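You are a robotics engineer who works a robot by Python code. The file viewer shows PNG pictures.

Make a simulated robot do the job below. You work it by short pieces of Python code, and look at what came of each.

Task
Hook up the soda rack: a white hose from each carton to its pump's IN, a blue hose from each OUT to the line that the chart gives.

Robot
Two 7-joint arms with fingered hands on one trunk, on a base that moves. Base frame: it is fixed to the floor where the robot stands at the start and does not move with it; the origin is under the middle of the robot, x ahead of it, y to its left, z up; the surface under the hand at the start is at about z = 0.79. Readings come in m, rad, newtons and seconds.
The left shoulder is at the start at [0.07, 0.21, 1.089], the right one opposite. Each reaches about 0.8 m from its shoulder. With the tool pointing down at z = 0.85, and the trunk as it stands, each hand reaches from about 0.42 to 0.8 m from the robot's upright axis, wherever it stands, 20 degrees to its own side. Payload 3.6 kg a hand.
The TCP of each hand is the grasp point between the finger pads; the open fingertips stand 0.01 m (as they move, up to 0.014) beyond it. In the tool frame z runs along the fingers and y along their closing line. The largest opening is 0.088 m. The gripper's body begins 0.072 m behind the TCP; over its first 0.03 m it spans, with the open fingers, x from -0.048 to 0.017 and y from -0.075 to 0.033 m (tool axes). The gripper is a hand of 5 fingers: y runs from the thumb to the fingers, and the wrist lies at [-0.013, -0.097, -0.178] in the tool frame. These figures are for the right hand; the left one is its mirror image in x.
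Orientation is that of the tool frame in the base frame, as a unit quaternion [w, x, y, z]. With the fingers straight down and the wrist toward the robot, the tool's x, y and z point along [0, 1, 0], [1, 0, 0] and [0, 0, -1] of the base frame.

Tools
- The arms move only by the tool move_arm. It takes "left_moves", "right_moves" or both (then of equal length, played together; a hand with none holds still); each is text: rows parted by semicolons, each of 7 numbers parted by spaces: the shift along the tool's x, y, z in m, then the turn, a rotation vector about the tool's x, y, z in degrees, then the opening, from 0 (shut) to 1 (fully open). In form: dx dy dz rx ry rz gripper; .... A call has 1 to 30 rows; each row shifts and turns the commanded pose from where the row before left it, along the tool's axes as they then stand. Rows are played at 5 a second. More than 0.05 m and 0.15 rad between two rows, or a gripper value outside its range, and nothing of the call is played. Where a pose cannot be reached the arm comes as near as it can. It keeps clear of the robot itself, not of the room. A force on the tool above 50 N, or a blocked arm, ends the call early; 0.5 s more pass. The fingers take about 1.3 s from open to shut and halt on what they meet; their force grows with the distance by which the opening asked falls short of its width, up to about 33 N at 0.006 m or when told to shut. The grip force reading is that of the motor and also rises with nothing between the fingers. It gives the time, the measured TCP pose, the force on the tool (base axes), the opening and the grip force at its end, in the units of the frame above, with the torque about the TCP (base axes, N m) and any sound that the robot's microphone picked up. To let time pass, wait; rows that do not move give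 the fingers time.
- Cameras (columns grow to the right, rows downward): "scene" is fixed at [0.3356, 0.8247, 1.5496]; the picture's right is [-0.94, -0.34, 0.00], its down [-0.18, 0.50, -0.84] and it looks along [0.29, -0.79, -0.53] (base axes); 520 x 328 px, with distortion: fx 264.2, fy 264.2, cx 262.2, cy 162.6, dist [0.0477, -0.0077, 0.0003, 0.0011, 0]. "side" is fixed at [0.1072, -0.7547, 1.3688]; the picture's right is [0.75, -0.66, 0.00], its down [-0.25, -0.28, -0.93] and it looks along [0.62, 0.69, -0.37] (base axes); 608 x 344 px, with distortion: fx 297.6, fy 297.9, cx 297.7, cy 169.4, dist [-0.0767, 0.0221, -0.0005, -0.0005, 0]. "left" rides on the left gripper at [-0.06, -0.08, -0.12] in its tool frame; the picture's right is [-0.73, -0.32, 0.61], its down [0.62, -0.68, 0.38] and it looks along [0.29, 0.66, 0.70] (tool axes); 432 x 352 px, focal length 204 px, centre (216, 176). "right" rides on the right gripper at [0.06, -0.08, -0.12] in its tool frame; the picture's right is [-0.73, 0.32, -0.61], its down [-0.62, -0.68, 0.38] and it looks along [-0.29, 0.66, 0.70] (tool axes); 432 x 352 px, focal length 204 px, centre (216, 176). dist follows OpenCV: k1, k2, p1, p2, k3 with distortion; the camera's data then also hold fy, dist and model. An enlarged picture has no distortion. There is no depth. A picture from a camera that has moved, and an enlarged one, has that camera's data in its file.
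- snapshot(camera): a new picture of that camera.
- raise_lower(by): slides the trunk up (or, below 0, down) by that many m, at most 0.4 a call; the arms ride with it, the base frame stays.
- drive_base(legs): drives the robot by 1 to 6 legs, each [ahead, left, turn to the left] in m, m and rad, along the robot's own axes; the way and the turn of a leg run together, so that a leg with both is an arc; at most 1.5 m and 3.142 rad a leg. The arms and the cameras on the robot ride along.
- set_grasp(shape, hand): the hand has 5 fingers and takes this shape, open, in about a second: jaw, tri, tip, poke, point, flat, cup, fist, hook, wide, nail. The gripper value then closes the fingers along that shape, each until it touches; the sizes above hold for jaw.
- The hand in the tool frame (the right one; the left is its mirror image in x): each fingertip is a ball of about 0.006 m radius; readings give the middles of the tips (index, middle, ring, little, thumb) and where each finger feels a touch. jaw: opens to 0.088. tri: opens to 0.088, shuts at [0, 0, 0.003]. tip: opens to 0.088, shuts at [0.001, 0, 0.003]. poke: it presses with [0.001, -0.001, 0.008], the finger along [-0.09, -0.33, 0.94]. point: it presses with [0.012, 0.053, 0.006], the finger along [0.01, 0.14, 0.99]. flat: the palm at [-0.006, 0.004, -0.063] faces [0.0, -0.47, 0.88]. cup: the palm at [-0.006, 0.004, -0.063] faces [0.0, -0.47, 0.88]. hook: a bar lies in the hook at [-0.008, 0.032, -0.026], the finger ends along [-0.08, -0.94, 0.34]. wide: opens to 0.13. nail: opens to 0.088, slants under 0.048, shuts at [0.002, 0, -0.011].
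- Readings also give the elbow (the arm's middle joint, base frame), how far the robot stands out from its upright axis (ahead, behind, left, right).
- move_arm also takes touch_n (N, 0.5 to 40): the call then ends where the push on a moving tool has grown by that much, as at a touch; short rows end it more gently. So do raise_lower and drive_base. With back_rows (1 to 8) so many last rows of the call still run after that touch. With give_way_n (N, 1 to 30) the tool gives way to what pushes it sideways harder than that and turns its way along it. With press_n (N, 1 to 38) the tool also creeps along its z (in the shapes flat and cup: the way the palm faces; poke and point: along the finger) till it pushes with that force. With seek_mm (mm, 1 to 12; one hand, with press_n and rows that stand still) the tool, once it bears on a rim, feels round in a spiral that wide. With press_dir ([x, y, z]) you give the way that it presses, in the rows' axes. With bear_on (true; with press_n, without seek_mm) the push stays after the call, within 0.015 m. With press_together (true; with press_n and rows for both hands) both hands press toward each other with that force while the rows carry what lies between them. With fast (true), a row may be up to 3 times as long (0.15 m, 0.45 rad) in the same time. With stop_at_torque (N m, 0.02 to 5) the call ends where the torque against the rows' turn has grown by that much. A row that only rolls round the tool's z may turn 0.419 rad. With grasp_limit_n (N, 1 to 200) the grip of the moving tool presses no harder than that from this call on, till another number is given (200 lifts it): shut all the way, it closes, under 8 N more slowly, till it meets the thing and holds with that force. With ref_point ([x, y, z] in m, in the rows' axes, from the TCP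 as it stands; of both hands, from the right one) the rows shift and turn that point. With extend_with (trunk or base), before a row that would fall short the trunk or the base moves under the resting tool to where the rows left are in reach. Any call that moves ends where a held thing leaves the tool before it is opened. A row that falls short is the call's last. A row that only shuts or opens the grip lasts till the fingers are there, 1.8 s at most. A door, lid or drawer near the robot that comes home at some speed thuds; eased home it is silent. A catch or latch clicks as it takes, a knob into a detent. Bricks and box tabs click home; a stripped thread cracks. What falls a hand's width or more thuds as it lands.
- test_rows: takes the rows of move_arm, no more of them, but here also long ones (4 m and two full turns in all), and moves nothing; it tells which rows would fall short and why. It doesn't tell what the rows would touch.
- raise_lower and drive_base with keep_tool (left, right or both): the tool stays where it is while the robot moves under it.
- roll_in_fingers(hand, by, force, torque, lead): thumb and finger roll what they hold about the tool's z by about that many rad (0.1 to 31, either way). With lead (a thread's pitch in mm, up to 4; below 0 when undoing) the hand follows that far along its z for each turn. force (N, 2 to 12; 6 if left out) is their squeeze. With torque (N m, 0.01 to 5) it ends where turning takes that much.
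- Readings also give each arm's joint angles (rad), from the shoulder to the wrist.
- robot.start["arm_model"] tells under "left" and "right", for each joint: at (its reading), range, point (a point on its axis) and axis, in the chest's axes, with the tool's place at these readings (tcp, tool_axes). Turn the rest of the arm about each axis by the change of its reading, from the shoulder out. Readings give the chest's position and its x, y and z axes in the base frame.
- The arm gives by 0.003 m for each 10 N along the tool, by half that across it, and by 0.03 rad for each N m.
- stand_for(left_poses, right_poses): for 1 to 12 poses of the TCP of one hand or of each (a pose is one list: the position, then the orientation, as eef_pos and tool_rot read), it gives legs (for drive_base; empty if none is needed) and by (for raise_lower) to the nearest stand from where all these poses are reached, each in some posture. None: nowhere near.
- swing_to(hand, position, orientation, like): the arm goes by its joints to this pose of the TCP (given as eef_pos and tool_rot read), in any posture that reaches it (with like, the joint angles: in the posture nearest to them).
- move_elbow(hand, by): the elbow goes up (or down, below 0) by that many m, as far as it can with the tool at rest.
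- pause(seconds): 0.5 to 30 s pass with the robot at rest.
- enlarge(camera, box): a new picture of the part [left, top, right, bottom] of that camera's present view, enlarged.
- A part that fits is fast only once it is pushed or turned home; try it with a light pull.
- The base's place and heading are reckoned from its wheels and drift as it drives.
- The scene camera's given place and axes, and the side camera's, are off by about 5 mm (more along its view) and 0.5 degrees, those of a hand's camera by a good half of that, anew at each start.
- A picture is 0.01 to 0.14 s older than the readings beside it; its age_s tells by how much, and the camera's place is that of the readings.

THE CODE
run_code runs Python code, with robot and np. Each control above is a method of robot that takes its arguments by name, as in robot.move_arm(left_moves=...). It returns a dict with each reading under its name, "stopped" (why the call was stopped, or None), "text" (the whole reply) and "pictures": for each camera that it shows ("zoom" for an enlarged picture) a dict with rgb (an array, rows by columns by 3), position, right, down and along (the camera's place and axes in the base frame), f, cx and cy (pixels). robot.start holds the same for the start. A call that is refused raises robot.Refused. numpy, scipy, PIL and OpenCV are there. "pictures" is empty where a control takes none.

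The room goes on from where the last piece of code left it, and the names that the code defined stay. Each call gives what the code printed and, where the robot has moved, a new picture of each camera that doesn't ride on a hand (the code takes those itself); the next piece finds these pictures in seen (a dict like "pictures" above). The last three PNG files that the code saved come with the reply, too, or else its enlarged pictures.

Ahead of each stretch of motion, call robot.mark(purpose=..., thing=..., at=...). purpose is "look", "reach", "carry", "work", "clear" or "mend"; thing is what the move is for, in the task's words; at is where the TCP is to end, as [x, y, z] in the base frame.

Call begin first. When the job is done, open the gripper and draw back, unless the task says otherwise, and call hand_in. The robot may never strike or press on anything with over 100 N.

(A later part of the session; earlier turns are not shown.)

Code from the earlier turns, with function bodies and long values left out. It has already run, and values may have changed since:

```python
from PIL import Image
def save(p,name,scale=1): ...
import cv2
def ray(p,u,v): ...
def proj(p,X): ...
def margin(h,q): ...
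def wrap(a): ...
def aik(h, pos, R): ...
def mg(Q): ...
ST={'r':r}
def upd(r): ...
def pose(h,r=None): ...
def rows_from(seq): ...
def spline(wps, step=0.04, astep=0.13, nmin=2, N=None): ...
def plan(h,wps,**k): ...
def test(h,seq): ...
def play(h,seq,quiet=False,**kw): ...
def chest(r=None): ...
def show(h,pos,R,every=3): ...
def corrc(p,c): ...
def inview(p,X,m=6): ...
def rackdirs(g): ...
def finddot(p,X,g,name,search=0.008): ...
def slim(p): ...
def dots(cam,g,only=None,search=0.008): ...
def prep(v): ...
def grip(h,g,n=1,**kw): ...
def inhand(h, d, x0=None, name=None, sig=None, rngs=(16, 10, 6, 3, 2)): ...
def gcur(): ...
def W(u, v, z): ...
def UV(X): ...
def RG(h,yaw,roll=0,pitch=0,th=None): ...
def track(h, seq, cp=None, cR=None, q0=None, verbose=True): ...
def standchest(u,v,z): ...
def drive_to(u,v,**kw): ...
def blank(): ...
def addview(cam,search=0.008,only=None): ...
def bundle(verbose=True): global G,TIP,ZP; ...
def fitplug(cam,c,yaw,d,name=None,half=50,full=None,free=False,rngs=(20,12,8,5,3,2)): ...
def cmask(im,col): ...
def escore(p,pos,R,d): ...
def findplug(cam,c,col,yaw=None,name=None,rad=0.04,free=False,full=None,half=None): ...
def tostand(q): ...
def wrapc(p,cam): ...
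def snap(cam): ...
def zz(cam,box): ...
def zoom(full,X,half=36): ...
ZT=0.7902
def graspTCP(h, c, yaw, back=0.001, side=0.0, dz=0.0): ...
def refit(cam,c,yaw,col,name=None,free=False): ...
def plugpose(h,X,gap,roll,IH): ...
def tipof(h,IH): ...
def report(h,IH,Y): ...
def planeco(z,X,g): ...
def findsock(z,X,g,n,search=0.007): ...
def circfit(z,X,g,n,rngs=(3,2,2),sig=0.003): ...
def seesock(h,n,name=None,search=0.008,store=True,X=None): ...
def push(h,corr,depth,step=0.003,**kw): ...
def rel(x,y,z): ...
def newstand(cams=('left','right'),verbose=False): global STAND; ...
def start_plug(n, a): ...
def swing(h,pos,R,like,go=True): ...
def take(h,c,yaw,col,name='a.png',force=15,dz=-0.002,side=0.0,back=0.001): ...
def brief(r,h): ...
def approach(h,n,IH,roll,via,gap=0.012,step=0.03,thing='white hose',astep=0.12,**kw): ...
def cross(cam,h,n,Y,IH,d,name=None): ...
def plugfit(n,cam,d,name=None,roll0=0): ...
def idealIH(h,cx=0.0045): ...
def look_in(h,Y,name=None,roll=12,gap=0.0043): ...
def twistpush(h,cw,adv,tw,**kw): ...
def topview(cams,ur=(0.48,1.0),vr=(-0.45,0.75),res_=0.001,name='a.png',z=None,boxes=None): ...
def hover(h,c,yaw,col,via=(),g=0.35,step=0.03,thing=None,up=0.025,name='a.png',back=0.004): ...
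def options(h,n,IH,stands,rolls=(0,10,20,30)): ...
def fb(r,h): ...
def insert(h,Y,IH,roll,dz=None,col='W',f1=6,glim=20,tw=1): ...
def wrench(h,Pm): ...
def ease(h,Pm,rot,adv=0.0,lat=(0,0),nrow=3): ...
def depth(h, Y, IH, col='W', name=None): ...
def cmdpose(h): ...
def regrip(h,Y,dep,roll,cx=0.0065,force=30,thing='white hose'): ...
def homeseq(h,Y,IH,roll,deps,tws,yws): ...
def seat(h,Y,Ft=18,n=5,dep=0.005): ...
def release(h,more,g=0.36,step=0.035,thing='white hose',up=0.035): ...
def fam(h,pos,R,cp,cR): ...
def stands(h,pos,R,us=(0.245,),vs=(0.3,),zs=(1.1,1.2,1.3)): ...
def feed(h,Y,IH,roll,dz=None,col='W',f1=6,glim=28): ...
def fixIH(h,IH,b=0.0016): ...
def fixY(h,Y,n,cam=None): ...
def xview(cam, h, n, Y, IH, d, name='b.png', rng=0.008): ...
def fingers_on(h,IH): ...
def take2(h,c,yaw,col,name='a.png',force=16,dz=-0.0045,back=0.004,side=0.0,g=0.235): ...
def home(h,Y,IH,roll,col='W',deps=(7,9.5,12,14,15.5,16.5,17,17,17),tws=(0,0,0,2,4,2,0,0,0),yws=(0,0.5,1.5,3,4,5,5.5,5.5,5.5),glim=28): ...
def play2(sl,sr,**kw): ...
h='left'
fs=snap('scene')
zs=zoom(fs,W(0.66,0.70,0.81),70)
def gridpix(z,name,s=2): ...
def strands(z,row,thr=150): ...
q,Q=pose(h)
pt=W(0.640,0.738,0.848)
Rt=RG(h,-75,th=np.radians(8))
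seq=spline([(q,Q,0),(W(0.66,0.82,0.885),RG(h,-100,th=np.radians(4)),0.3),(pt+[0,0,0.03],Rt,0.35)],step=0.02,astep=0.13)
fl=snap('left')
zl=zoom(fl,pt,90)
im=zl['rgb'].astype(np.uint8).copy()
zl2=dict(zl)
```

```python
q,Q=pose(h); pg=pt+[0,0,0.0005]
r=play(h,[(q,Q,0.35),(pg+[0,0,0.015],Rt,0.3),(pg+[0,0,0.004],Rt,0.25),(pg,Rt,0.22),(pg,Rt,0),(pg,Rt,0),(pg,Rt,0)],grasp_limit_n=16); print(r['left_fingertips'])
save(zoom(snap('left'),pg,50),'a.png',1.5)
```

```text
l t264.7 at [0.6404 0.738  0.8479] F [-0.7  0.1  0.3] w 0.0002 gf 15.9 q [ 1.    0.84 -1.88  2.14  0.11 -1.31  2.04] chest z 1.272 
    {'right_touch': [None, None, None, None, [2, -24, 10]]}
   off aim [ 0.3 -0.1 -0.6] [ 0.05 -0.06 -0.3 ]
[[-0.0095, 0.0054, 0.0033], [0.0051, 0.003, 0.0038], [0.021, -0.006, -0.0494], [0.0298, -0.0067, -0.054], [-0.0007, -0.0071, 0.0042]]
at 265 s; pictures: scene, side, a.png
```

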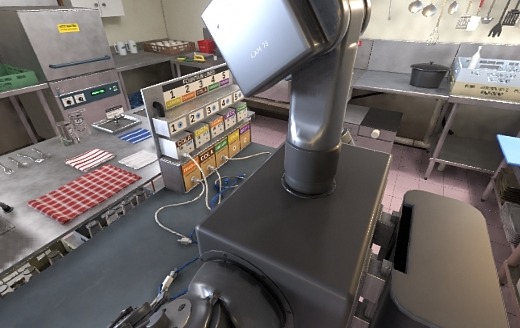

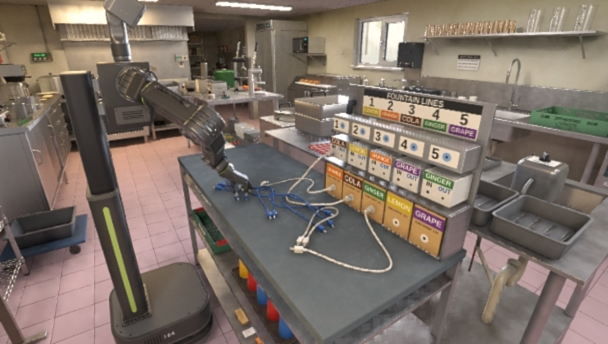

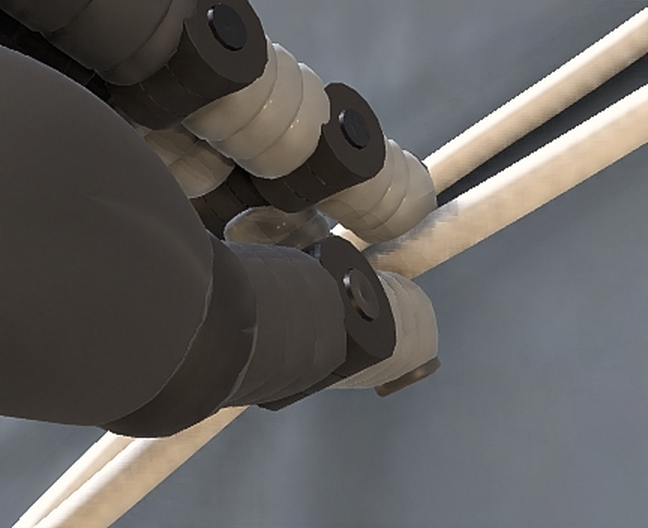

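```python
q,Q=pose(h); robot.mark(purpose='work',thing='white hose',at=W(0.645,0.82,0.91).round(3).tolist())
seq=spline([(q,Q,0),(W(0.645,0.82,0.91),RG(h,-85,th=np.radians(8),pitch=-15),0)],step=0.012,astep=0.13); track(h,seq); print(test(h,seq)[:30])
r=play(h,seq,touch_n=6); print(r['left_fingertips'])
save(zoom(snap('scene'),W(0.68,0.6,0.8),60),'b.png',1.5); save(snap('left'),'c.png',2); save(zoom(snap('side'),W(0.66,0.66,0.8),60),'a.png',1.5)
```

```text
margins [13, 14, 15, 17, 17, 17, 16, 16, 17, 17, 17] max step 0.18 end [ 1.62  0.93 -2.39  2.29  0.33 -1.24  1.89]
every row is in reach
left fin
l t269.4 at [0.6443 0.8202 0.9112] F [ 0.3 -0.7  0.5] w 0.0002 gf 15.4 q [ 1.23  1.07 -1.93  2.3   0.3  -1.32  1.63] chest z 1.271 
    {'right_touch': [None, [-9, 19, 11], None, None, [3, -24, 10]]}
   off aim [-0.7  0.3  1.2] [-0.1   0.31 -0.04]
[[-0.0102, 0.0045, 0.0041], [0.0051, 0.003, 0.0038], [0.0205, -0.0043, -0.0552], [0.0311, -0.0047, -0.0592], [-0.0018, -0.008, 0.0039]]
at 269 s; pictures: scene, side, b.png, c.png, a.png
```

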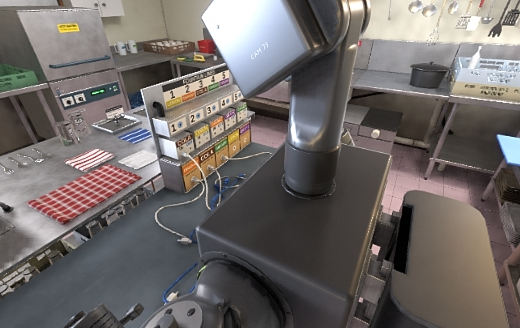

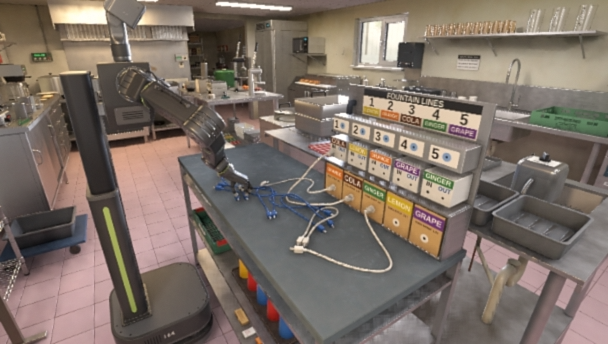

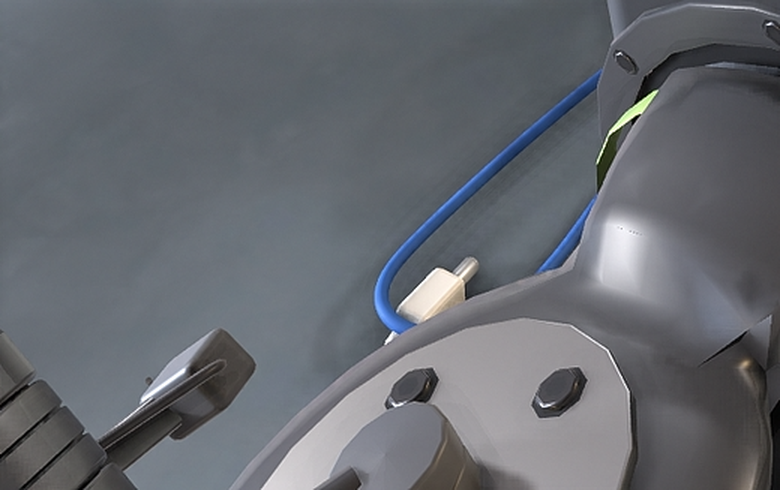

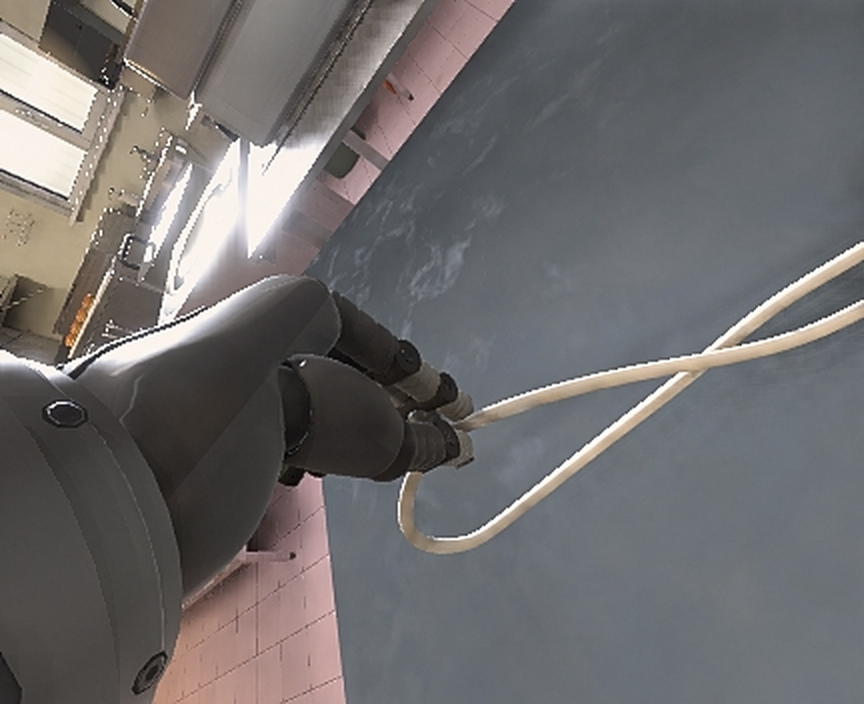

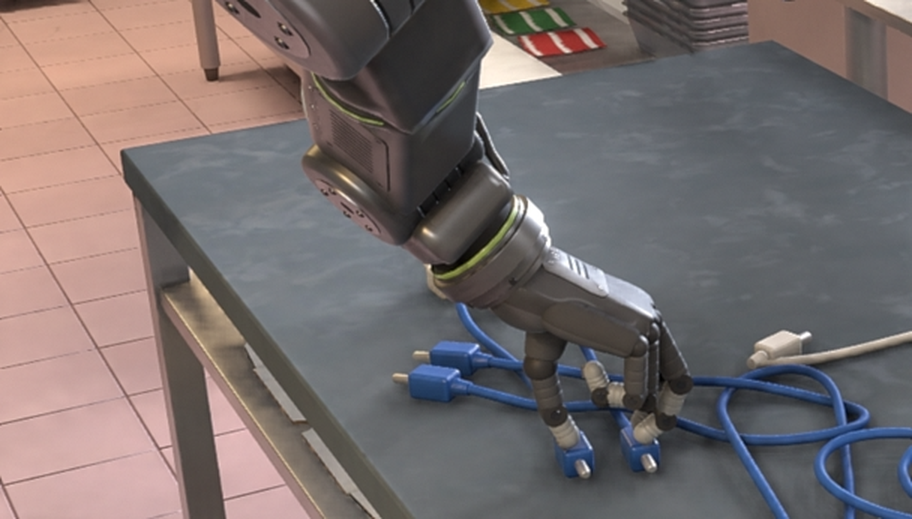

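```python
q,Q=pose(h)
seq=spline([(q,Q,0),(W(0.68,0.89,0.88),RG(h,-90,th=np.radians(8),pitch=-8),0),(W(0.71,0.97,0.86),RG(h,-95,th=np.radians(8)),0)],step=0.014,astep=0.13); track(h,seq); print(test(h,seq)[:30])
r=play(h,seq); print(r['left_fingertips'])
save(zoom(snap('scene'),W(0.68,0.66,0.8),70),'b.png',1.5); save(snap('left'),'c.png',2); save(zoom(snap('side'),W(0.66,0.66,0.8),60),'a.png',1.5)
```

```text
margins [13, 20, 28, 32, 36, 40, 45, 46, 44, 41, 39, 37, 35, 34] max step 0.09 end [ 1.43  1.29 -2.22  1.71  0.66 -0.22  1.14]
every row is in reach
left fin
l t273.5 at [0.7102 0.9694 0.8593] F [-0.7 -0.7  0.7] w 0.0002 gf 16.3 q [ 1.31  1.3  -2.08  1.7   0.66 -0.24  1.11] chest z 1.274 
   off aim [ 0.1 -0.7 -0.7] [ 0.12 -0.31  0.02]
[[-0.0102, 0.0045, 0.0041], [0.0051, 0.003, 0.0038], [0.0205, -0.0043, -0.0552], [0.0311, -0.0047, -0.0592], [-0.0018, -0.008, 0.0039]]
at 273 s; pictures: scene, side, b.png, c.png, a.png
```

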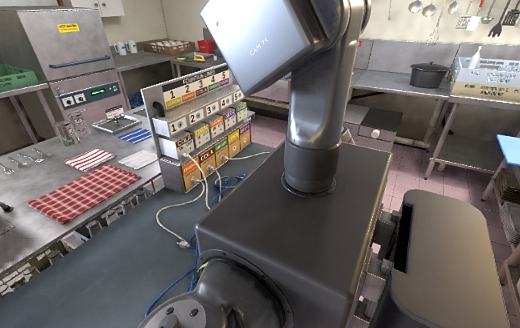

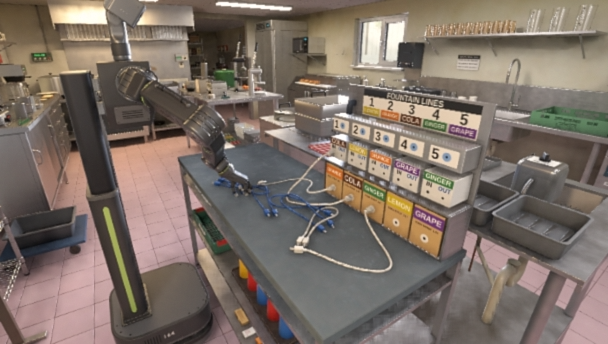

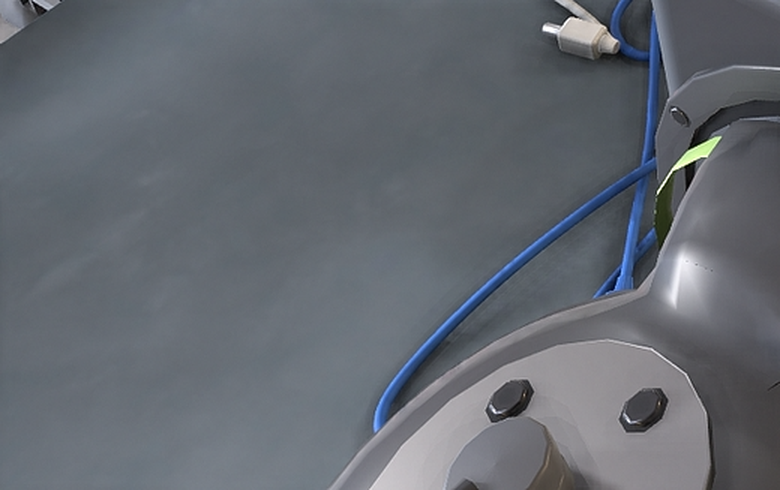

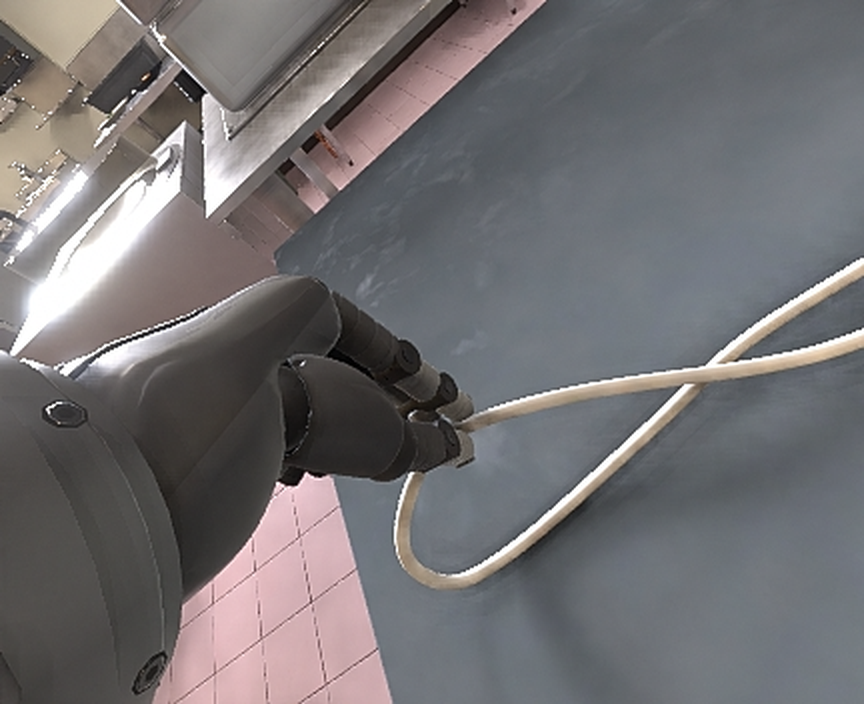

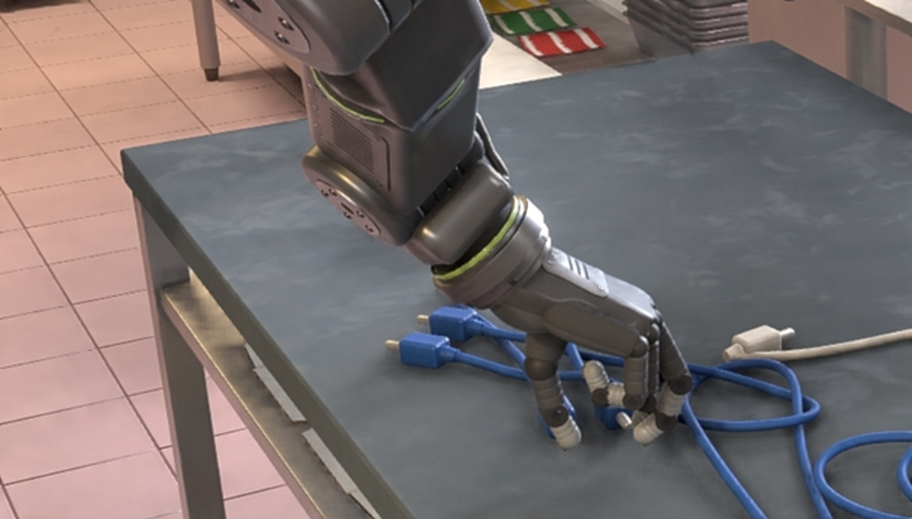

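```python
p,R=pose('right'); pt=W(0.68,0.29,1.07); robot.mark(purpose='clear',thing='blue hose',at=pt.round(3).tolist())
seq=plan('right',[(p+[0,0,0.04],R,0.34),(pt,RG('right',95,0),0.35)],step=0.04); track('right',seq); print(test('right',seq)[:30])
r=play('right',seq)
topview(['right','side'],ur=(0.5,0.9),vr=(0.1,1.07),res_=0.0008,name='a.png')
save(zoom(snap('side'),W(0.66,0.75,0.8),46),'b.png',2)
```

```text
margins [29, 24, 21, 15, 14, 18, 26, 35, 40] max step 0.35 end [ 0.34  1.65 -0.56  2.11  1.69 -0.57  0.47]
every row is in reach
right fi
r t276.3 at [0.6793 0.2886 1.07  ] F [-0.4  0.5  0. ] w 0.0291 gf 0.0 q [ 1.42  1.62 -1.61  2.11  1.66 -0.64  0.46] chest z 1.274 
   off aim [-0.9 -1.3  0. ] [ 0.32 -0.2   0.22]
at 276 s; pictures: scene, side, a.png, b.png
```

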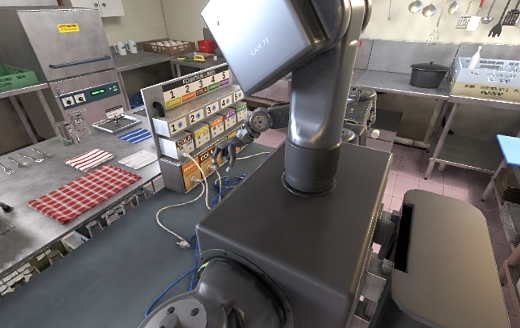

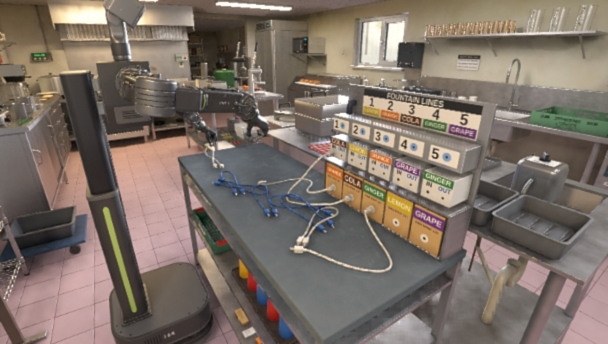

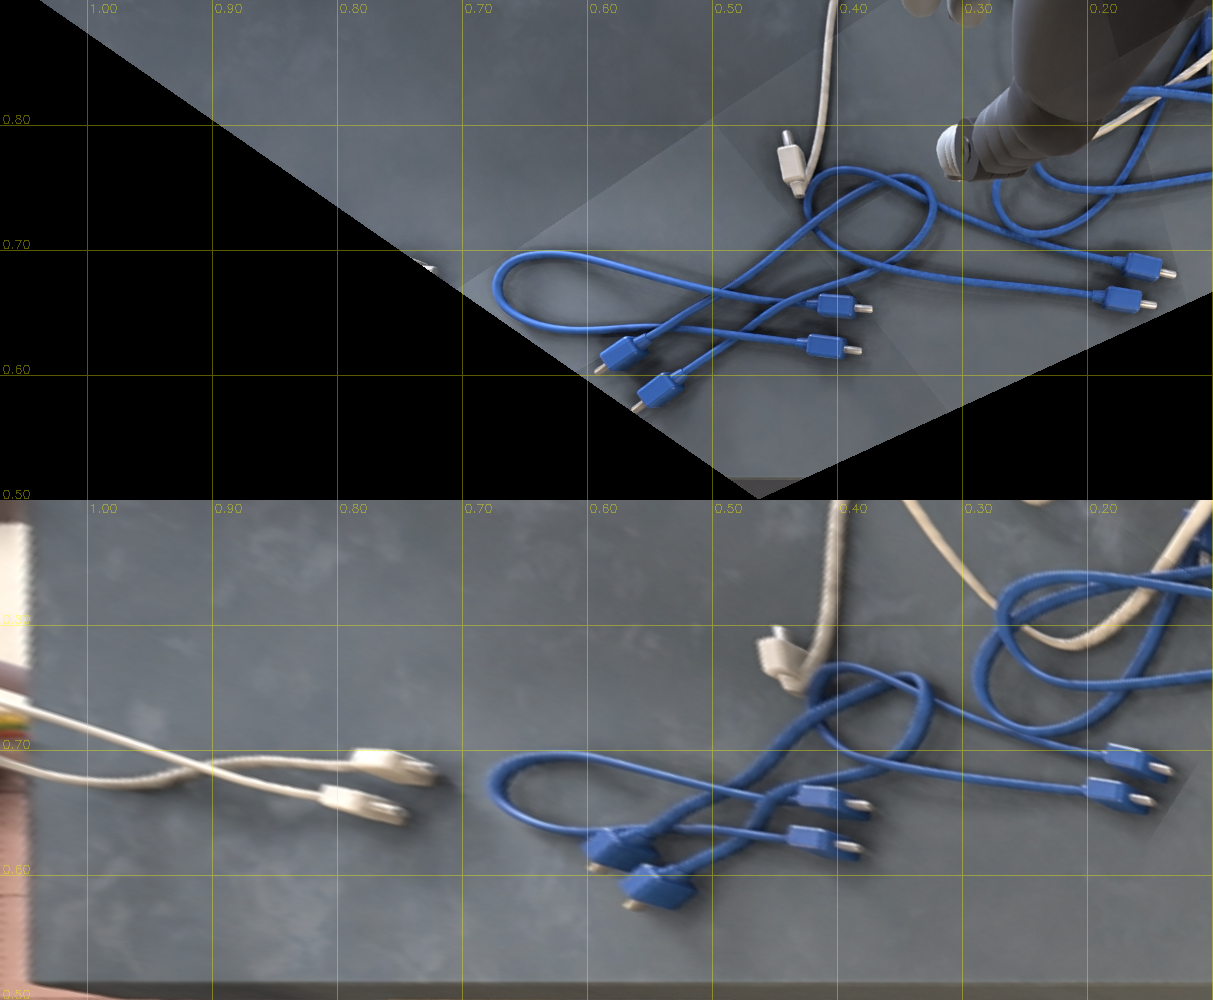

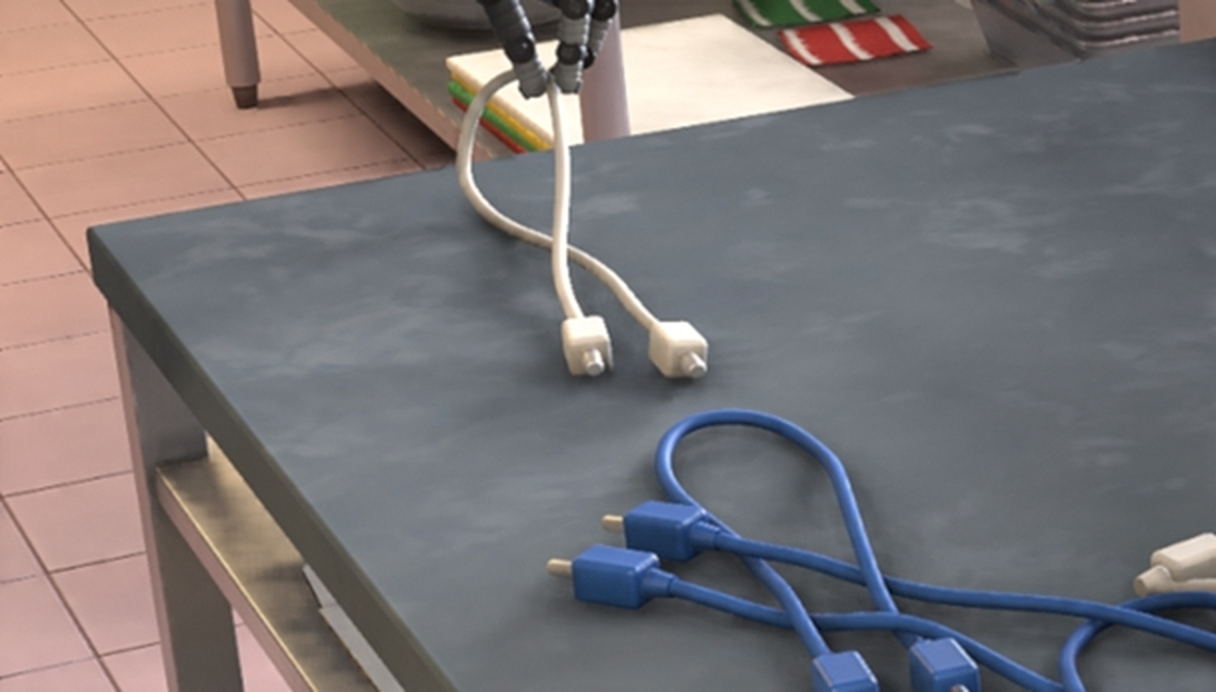

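```python
h='left'; q,Q=pose(h); robot.mark(purpose='carry',thing='white hose',at=W(0.62,0.0,0.81).round(3).tolist())
seq=spline([(q,Q,0),(W(0.70,0.95,0.98),RG(h,-92,th=np.radians(8)),0),(W(0.68,0.90,1.10),RG(h,-90,8,th=np.radians(8)),0),(W(0.67,0.90,1.20),RG(h,-90,15,th=np.radians(8)),0)],step=0.03,astep=0.13); track(h,seq); t=test(h,seq); print(t[:200])
if t.startswith('every'):
    r=play(h,seq,grasp_limit_n=14); print(r['left_fingertips'])
    save(zoom(snap('side'),W(0.66,0.9,1.0),70),'a.png',1.5); save(snap('left'),'b.png',1.5)
```

```text
margins [52, 42, 24, 35, 48, 29, 13, 18, 24, 21, 20, 16, 10, 6] max step 0.48 end [ 2.57  1.33 -2.27  2.07  1.73 -1.35  0.76]
every row is in reach
left fingertips at the last pose, as now bent (base frame): [[0.797, 0.78, 1.195], [0.798, 0.795, 1.194], [0.808, 0.818, 1.25], [0.81, 0.829, 1.254], [0.786, 0.79, 1.198]]
l t279.8 at [0.6715 0.8993 1.1986] F [-1.1  1.  -0.4] w 0.0002 gf 13.6 q [ 2.32  1.37 -1.98  2.07  1.69 -1.42  0.77] chest z 1.271 
   off aim [ 1.4 -0.9 -1.4] [0.17 0.1  0.21]
[[-0.0109, 0.0042, 0.0034], [0.0052, 0.0032, 0.0048], [0.0205, -0.0043, -0.0552], [0.0311, -0.0047, -0.0592], [-0.003, -0.0079, 0.0054]]
at 280 s; pictures: scene, side, a.png, b.png
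```

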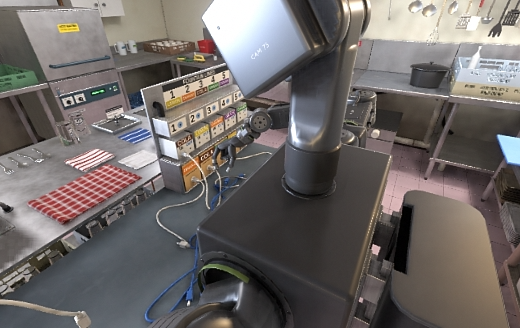

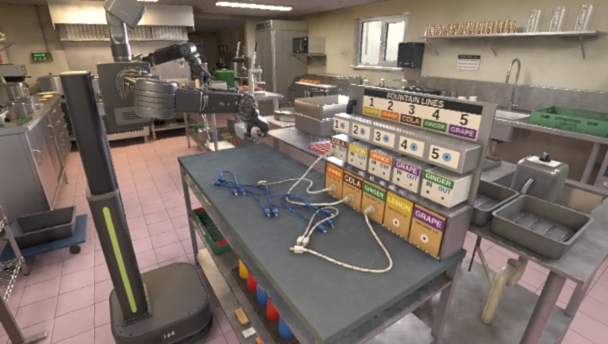

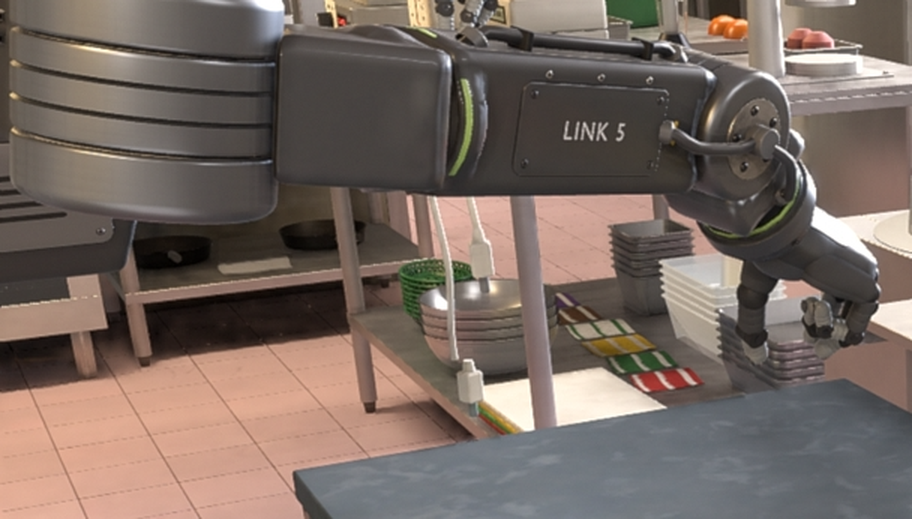

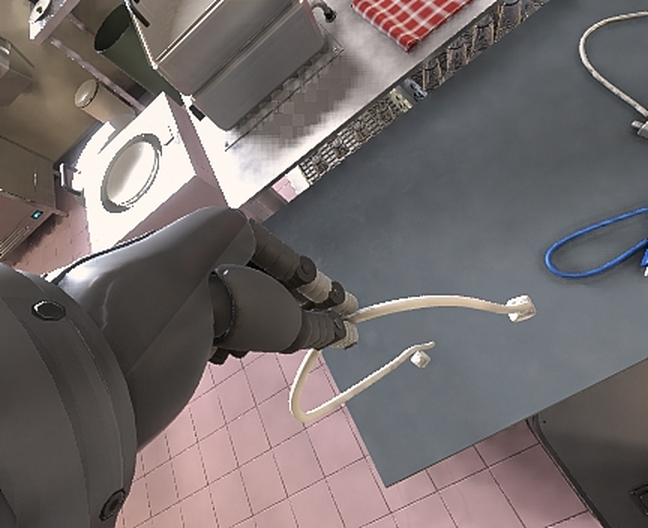

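```python
drive_to(0.243,-0.43); brief(ST['r'],'left'); print(ST['r']['left_fingertips'])
save(snap('left'),'a.png',2); save(snap('right'),'b.png',2)
```

```text
drove [ 0.008 -1.026] 0 now [ 0.242 -0.447  1.271] hd -0.0181 [0.1674, -0.4771, -0.168] t 290.0 
l t290.0 at [ 0.6747 -0.1478  1.1981] F [-0.3  0.8 -0.7] w 0.0002 gf 14.1 q [ 2.32  1.37 -1.98  2.07  1.69 -1.42  0.77] chest z 1.271 
[[-0.0109, 0.0042, 0.0034], [0.0052, 0.0032, 0.0048], [0.0205, -0.0043, -0.0552], [0.0311, -0.0047, -0.0592], [-0.003, -0.0079, 0.0054]]
at 291 s; pictures: scene, side, a.png, b.png
```

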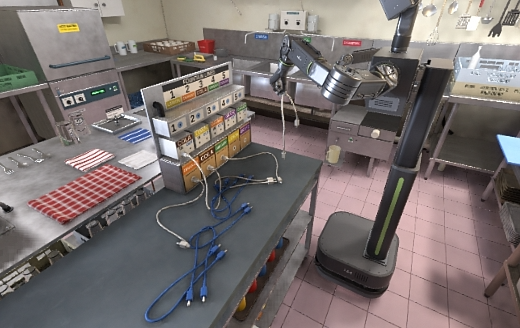

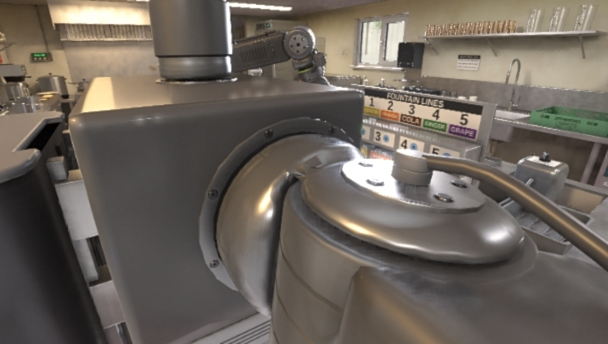

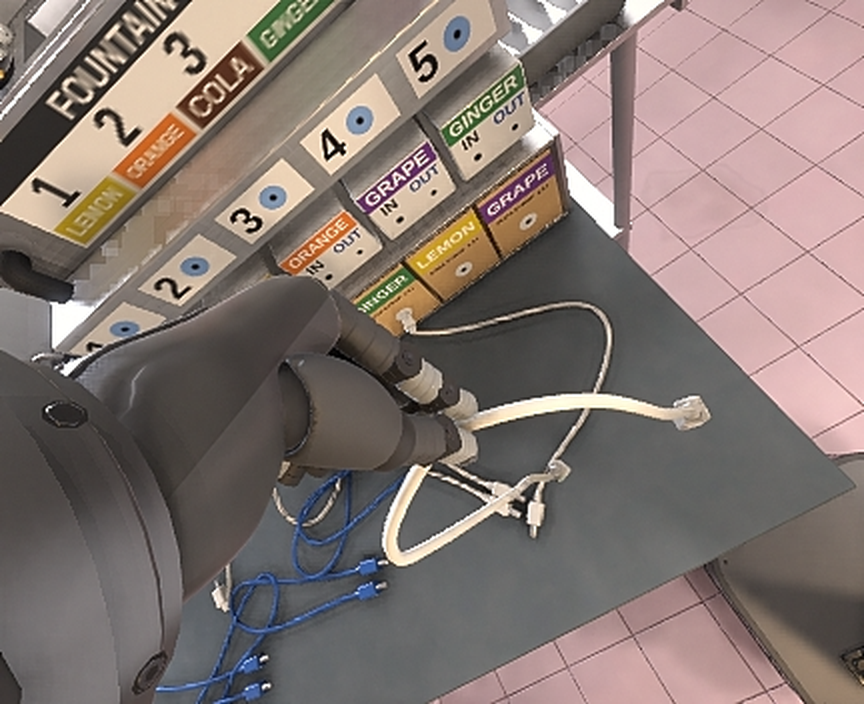

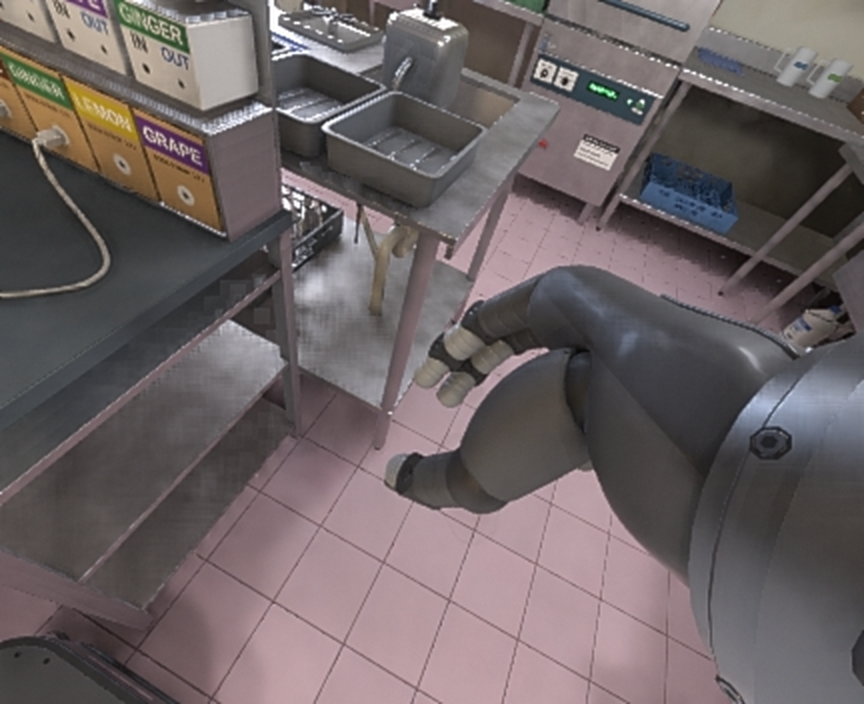

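```python
g0=np.array(gcur()); newstand(); addview('left'); addview('right'); bundle(False); print(g0,gcur(),UV(chest()[0]))
```

```text
left ['L1', 'L2', 'I3', 'O3', 'L3', 'C4', 'I4', 'O4', 'L4', 'C5', 'I5', 'O5', 'L5']
right ['O3', 'C4', 'I4', 'O4', 'C5', 'I5', 'O5']
stand 3 rack moved [ 0.  -1.4 -8.2] base at [ 0.245 -0.452  1.271]
left ['L1', 'L2', 'I3', 'O3', 'L3', 'C4', 'I4', 'O4', 'L4', 'C5', 'I5', 'O5', 'L5']
right ['O3', 'C4', 'I4', 'O4', 'C5', 'I5', 'O5']
[ 0.9427 -0.2163 -0.1501  0.1121  0.8375  0.9837  1.0998  0.0131  0.0282  0.025  -0.025  -0.005 ] [ 0.943  -0.2177 -0.1582  0.1122  0.8375  0.9838  1.0999  0.013   0.0281  0.025  -0.025  -0.005 ] [ 0.2451 -0.4517  1.2714]
at 298 s; pictures: 1148_zoom.png, 1149_zoom.png, 1150_zoom.png
```

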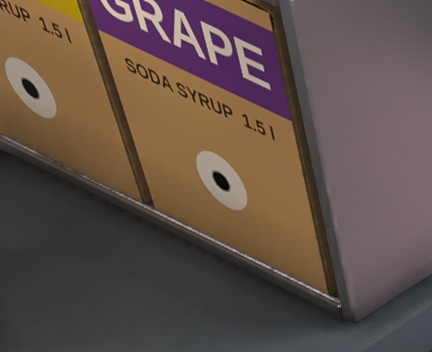

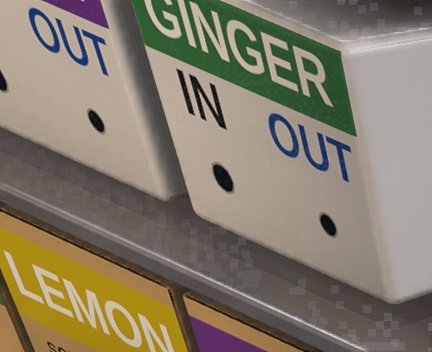

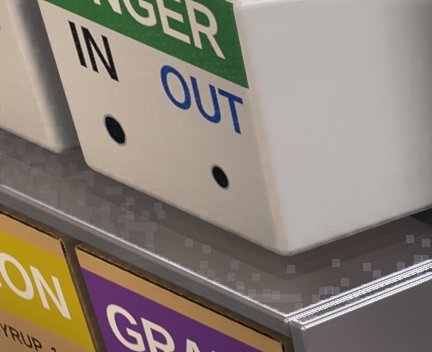

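```python
q,Q=pose(h); print(UV(q))
t8=np.radians(8)
wps=[(W(0.675,-0.27,1.16),RG(h,-90,15,th=t8),0),(W(0.675,-0.31,1.11),RG(h,-90,12,th=t8),0),(W(0.665,-0.25,1.03),RG(h,-88,8,th=t8),0),(W(0.645,-0.15,0.94),RG(h,-85,4,th=t8),0),(W(0.625,-0.05,0.87),RG(h,-82,0,th=t8),0)]
seq=plan(h,wps,step=0.022); track(h,seq); t=test(h,seq); print(t[:300],len(seq))
if t.startswith('every'):
    r=play(h,seq); topview(['left','scene'],ur=(0.48,0.95),vr=(-0.42,0.2),res_=0.0007,name='a.png'); save(snap('left'),'b.png',1.5)
```

```text
[ 0.6748 -0.1488  1.1981]
margins [5, 9, 14, 19, 24, 28, 29, 27, 25, 23, 20, 18, 16, 16, 16, 16, 17, 19, 21, 24, 27, 31, 35, 40, 43, 37, 34] max step 0.27 end [-0.8   1.43  0.07  1.98  0.44 -0.44  1.23]
every row is in reach
left fingertips at the last pose, as now bent (base frame): [[0.612, -0.152, 0.868], [0.612, -0.137, 0.865], [0.604, -0.112, 0.922], [0.604, -0.102, 0.926], [0.6, -0.144, 0.866]] 28
l t304.3 at [ 0.6244 -0.0524  0.8701] F [ 0.1 -0.4 -0.4] w 0.0002 gf 13.4 q [ 1.49  1.59 -2.31  2.    0.22 -0.4   1.56] chest z 1.268 
   off aim [-1.  -2.2  0.1] [ 0.05 -0.09 -0.15]
at 304 s; pictures: scene, side, a.png, b.png
```

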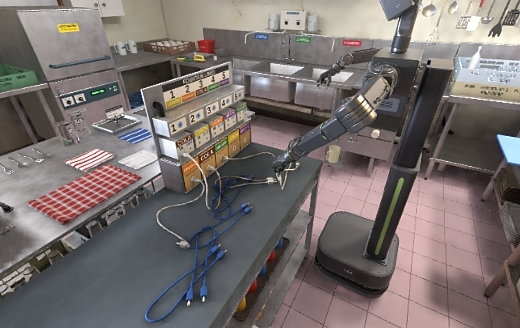

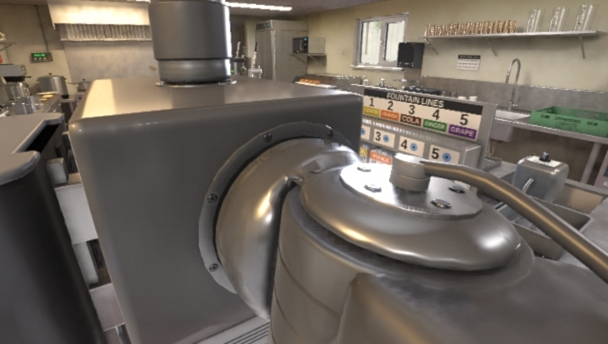

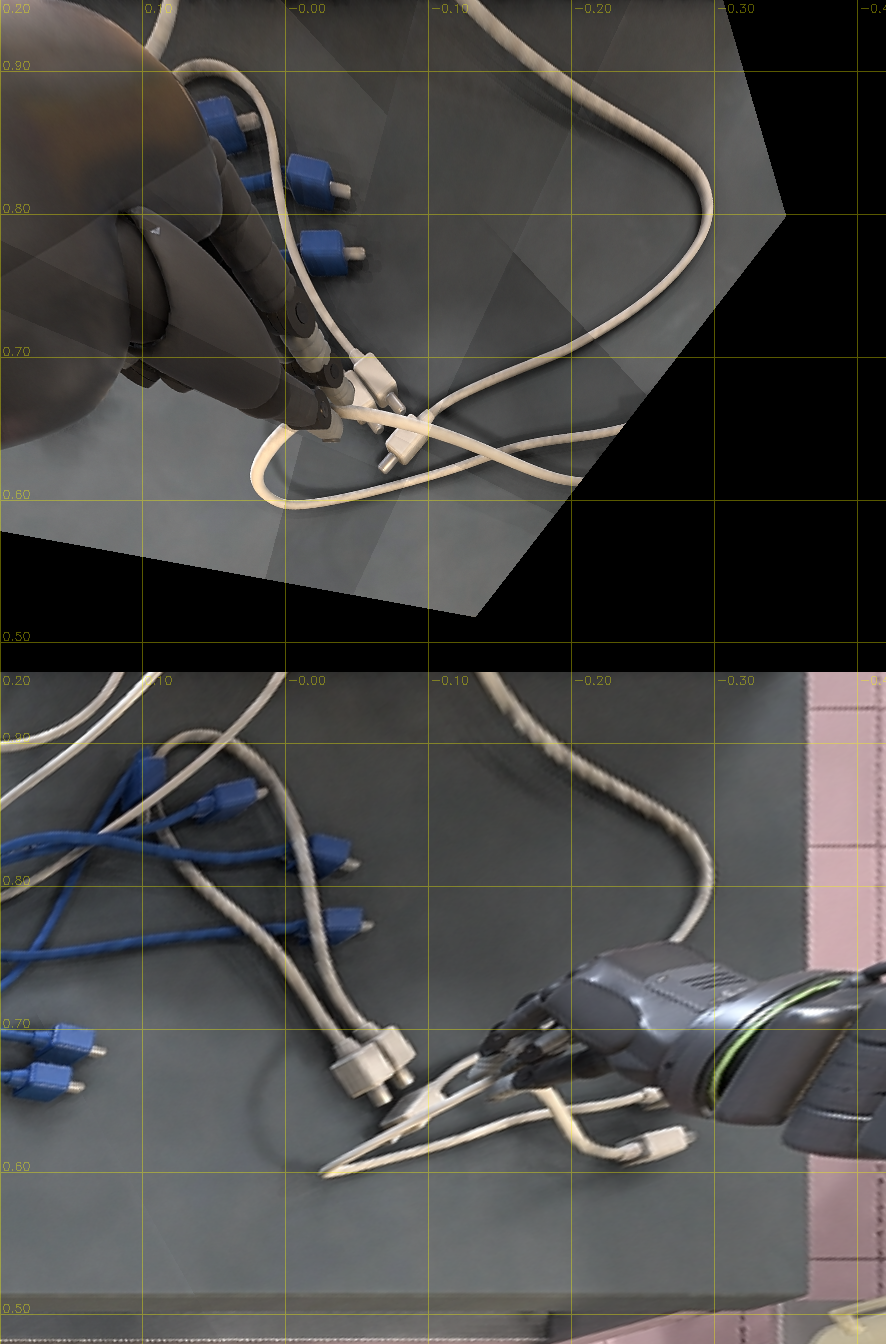

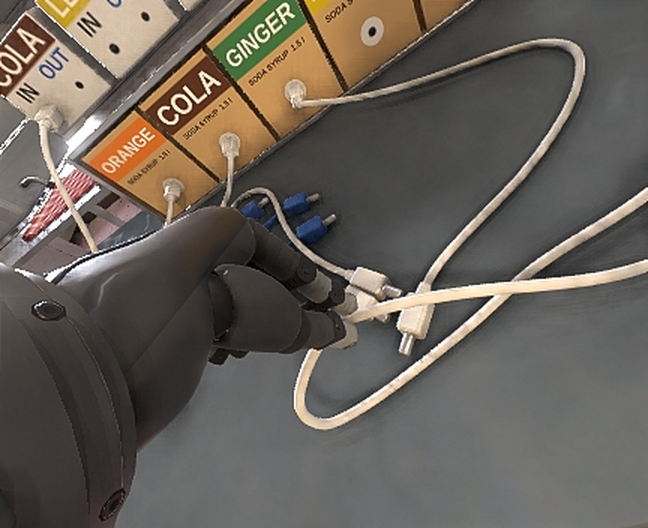

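```python
wps=[(W(0.585,-0.045,0.85),RG(h,-83,-5,th=t8),0),(W(0.555,-0.045,0.812),RG(h,-85,-10,th=t8),0)]
seq=plan(h,wps,step=0.015); track(h,seq); t=test(h,seq); print(t[:100],len(seq))
if t.startswith('every'):
    r=play(h,seq); topview(['left','scene'],ur=(0.48,0.8),vr=(-0.42,0.2),res_=0.0007,name='a.png'); save(snap('left'),'b.png',1.5)
```

```text
margins [-3, 4, 49, 50, 49, 12, 21, 22] max step 0.87 end [-0.92  1.44 -0.21  1.92 -0.97 -0.47  2.49]
every row is in reach
left fingertips at the last pose, as now bent (base frame): [[0.544, -0.134, 0 9
l t307.0 at [ 0.5557 -0.044   0.8136] F [0.7 0.5 0.2] w 0.0002 gf 14.0 q [ 1.14  1.52 -2.39  1.91 -1.03 -0.62  2.67] chest z 1.27 
   off aim [0.9 0.9 1.6] [ 0.05 -0.06 -0.12]
at 307 s; pictures: scene, side, a.png, b.png
```

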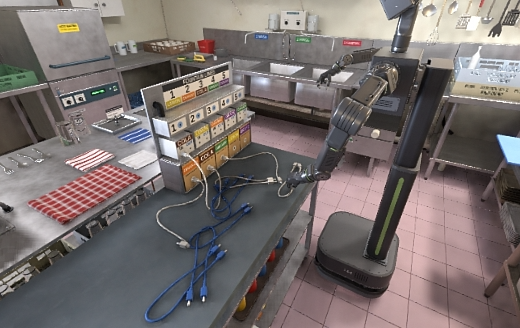

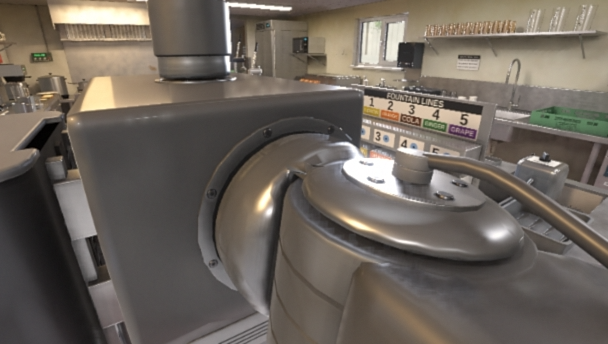

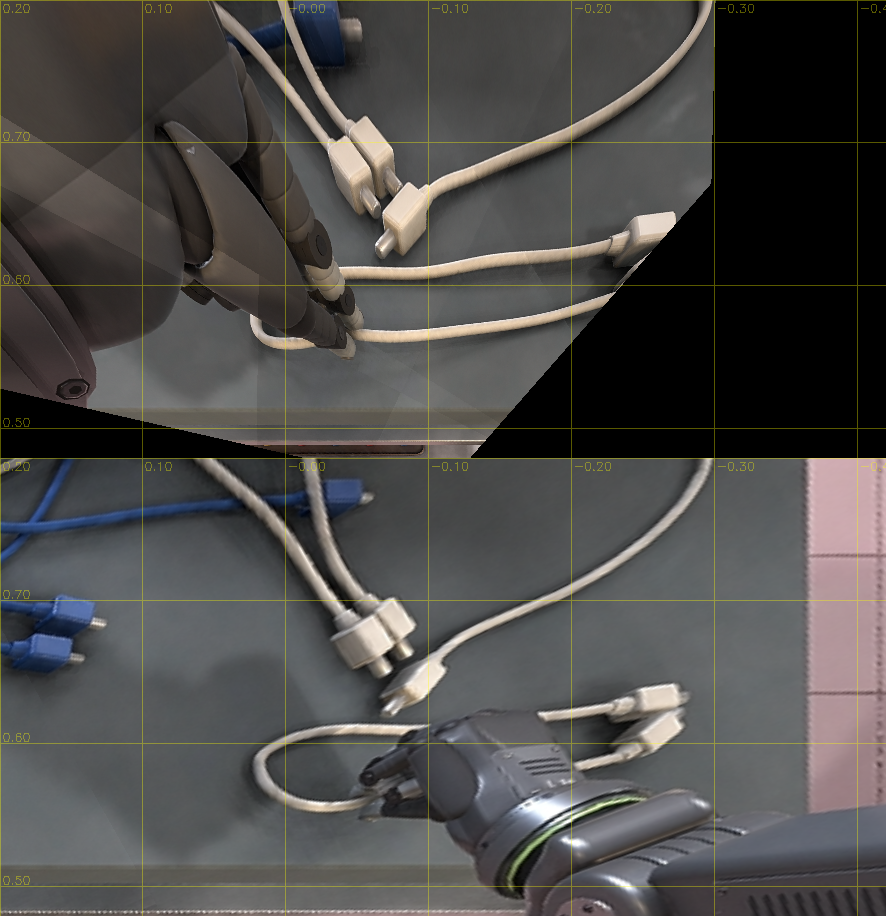

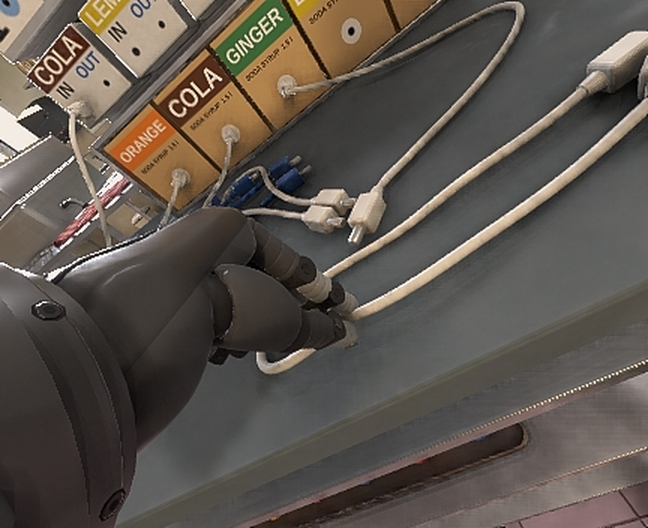

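```python
wps=[(W(0.555,0.008,0.806),RG(h,-88,-8,th=t8),0)]
seq=plan(h,wps,step=0.015); pe,Re,_=seq[-1]
seq=seq+[(pe,Re,0.25)]+spline([(pe,Re,0.25),(pe+[0,0,0.04],Re,0.35),(W(0.60,-0.12,0.90),RG(h,-82,0,th=np.radians(20)),0.35)],step=0.03)[1:]
track(h,seq); t=test(h,seq); print(t[:100],len(seq))
if t.startswith('every'):
    r=play(h,seq); topview(['left','scene'],ur=(0.48,0.8),vr=(-0.42,0.2),res_=0.0007,name='a.png'); save(snap('left'),'b.png',1.5)
```

```text
margins [34, 28, 20, 11, 2, -2, -2, 0, 5, 14, 37, 45, 40, 36, 34, 33] max step 1.13 end [ 0.71  1.64 -1.57  2.18  0.01 -0.36  1.89]
every row is in reach
left fingertips at the last pose, as now bent (base frame): [[0.577, -0.216, 0 17
l t313.1 at [ 0.6007 -0.1185  0.8996] F [-0.4  0.7  0.2] w 0.0317 gf 0.0 q [-0.42  1.65 -0.52  2.14 -0.26 -0.36  2.2 ] chest z 1.285 
   off aim [ 0.9  1.3 -0.4] [-0.03 -0.02  0.  ]
at 313 s; pictures: scene, side, a.png, b.png
```

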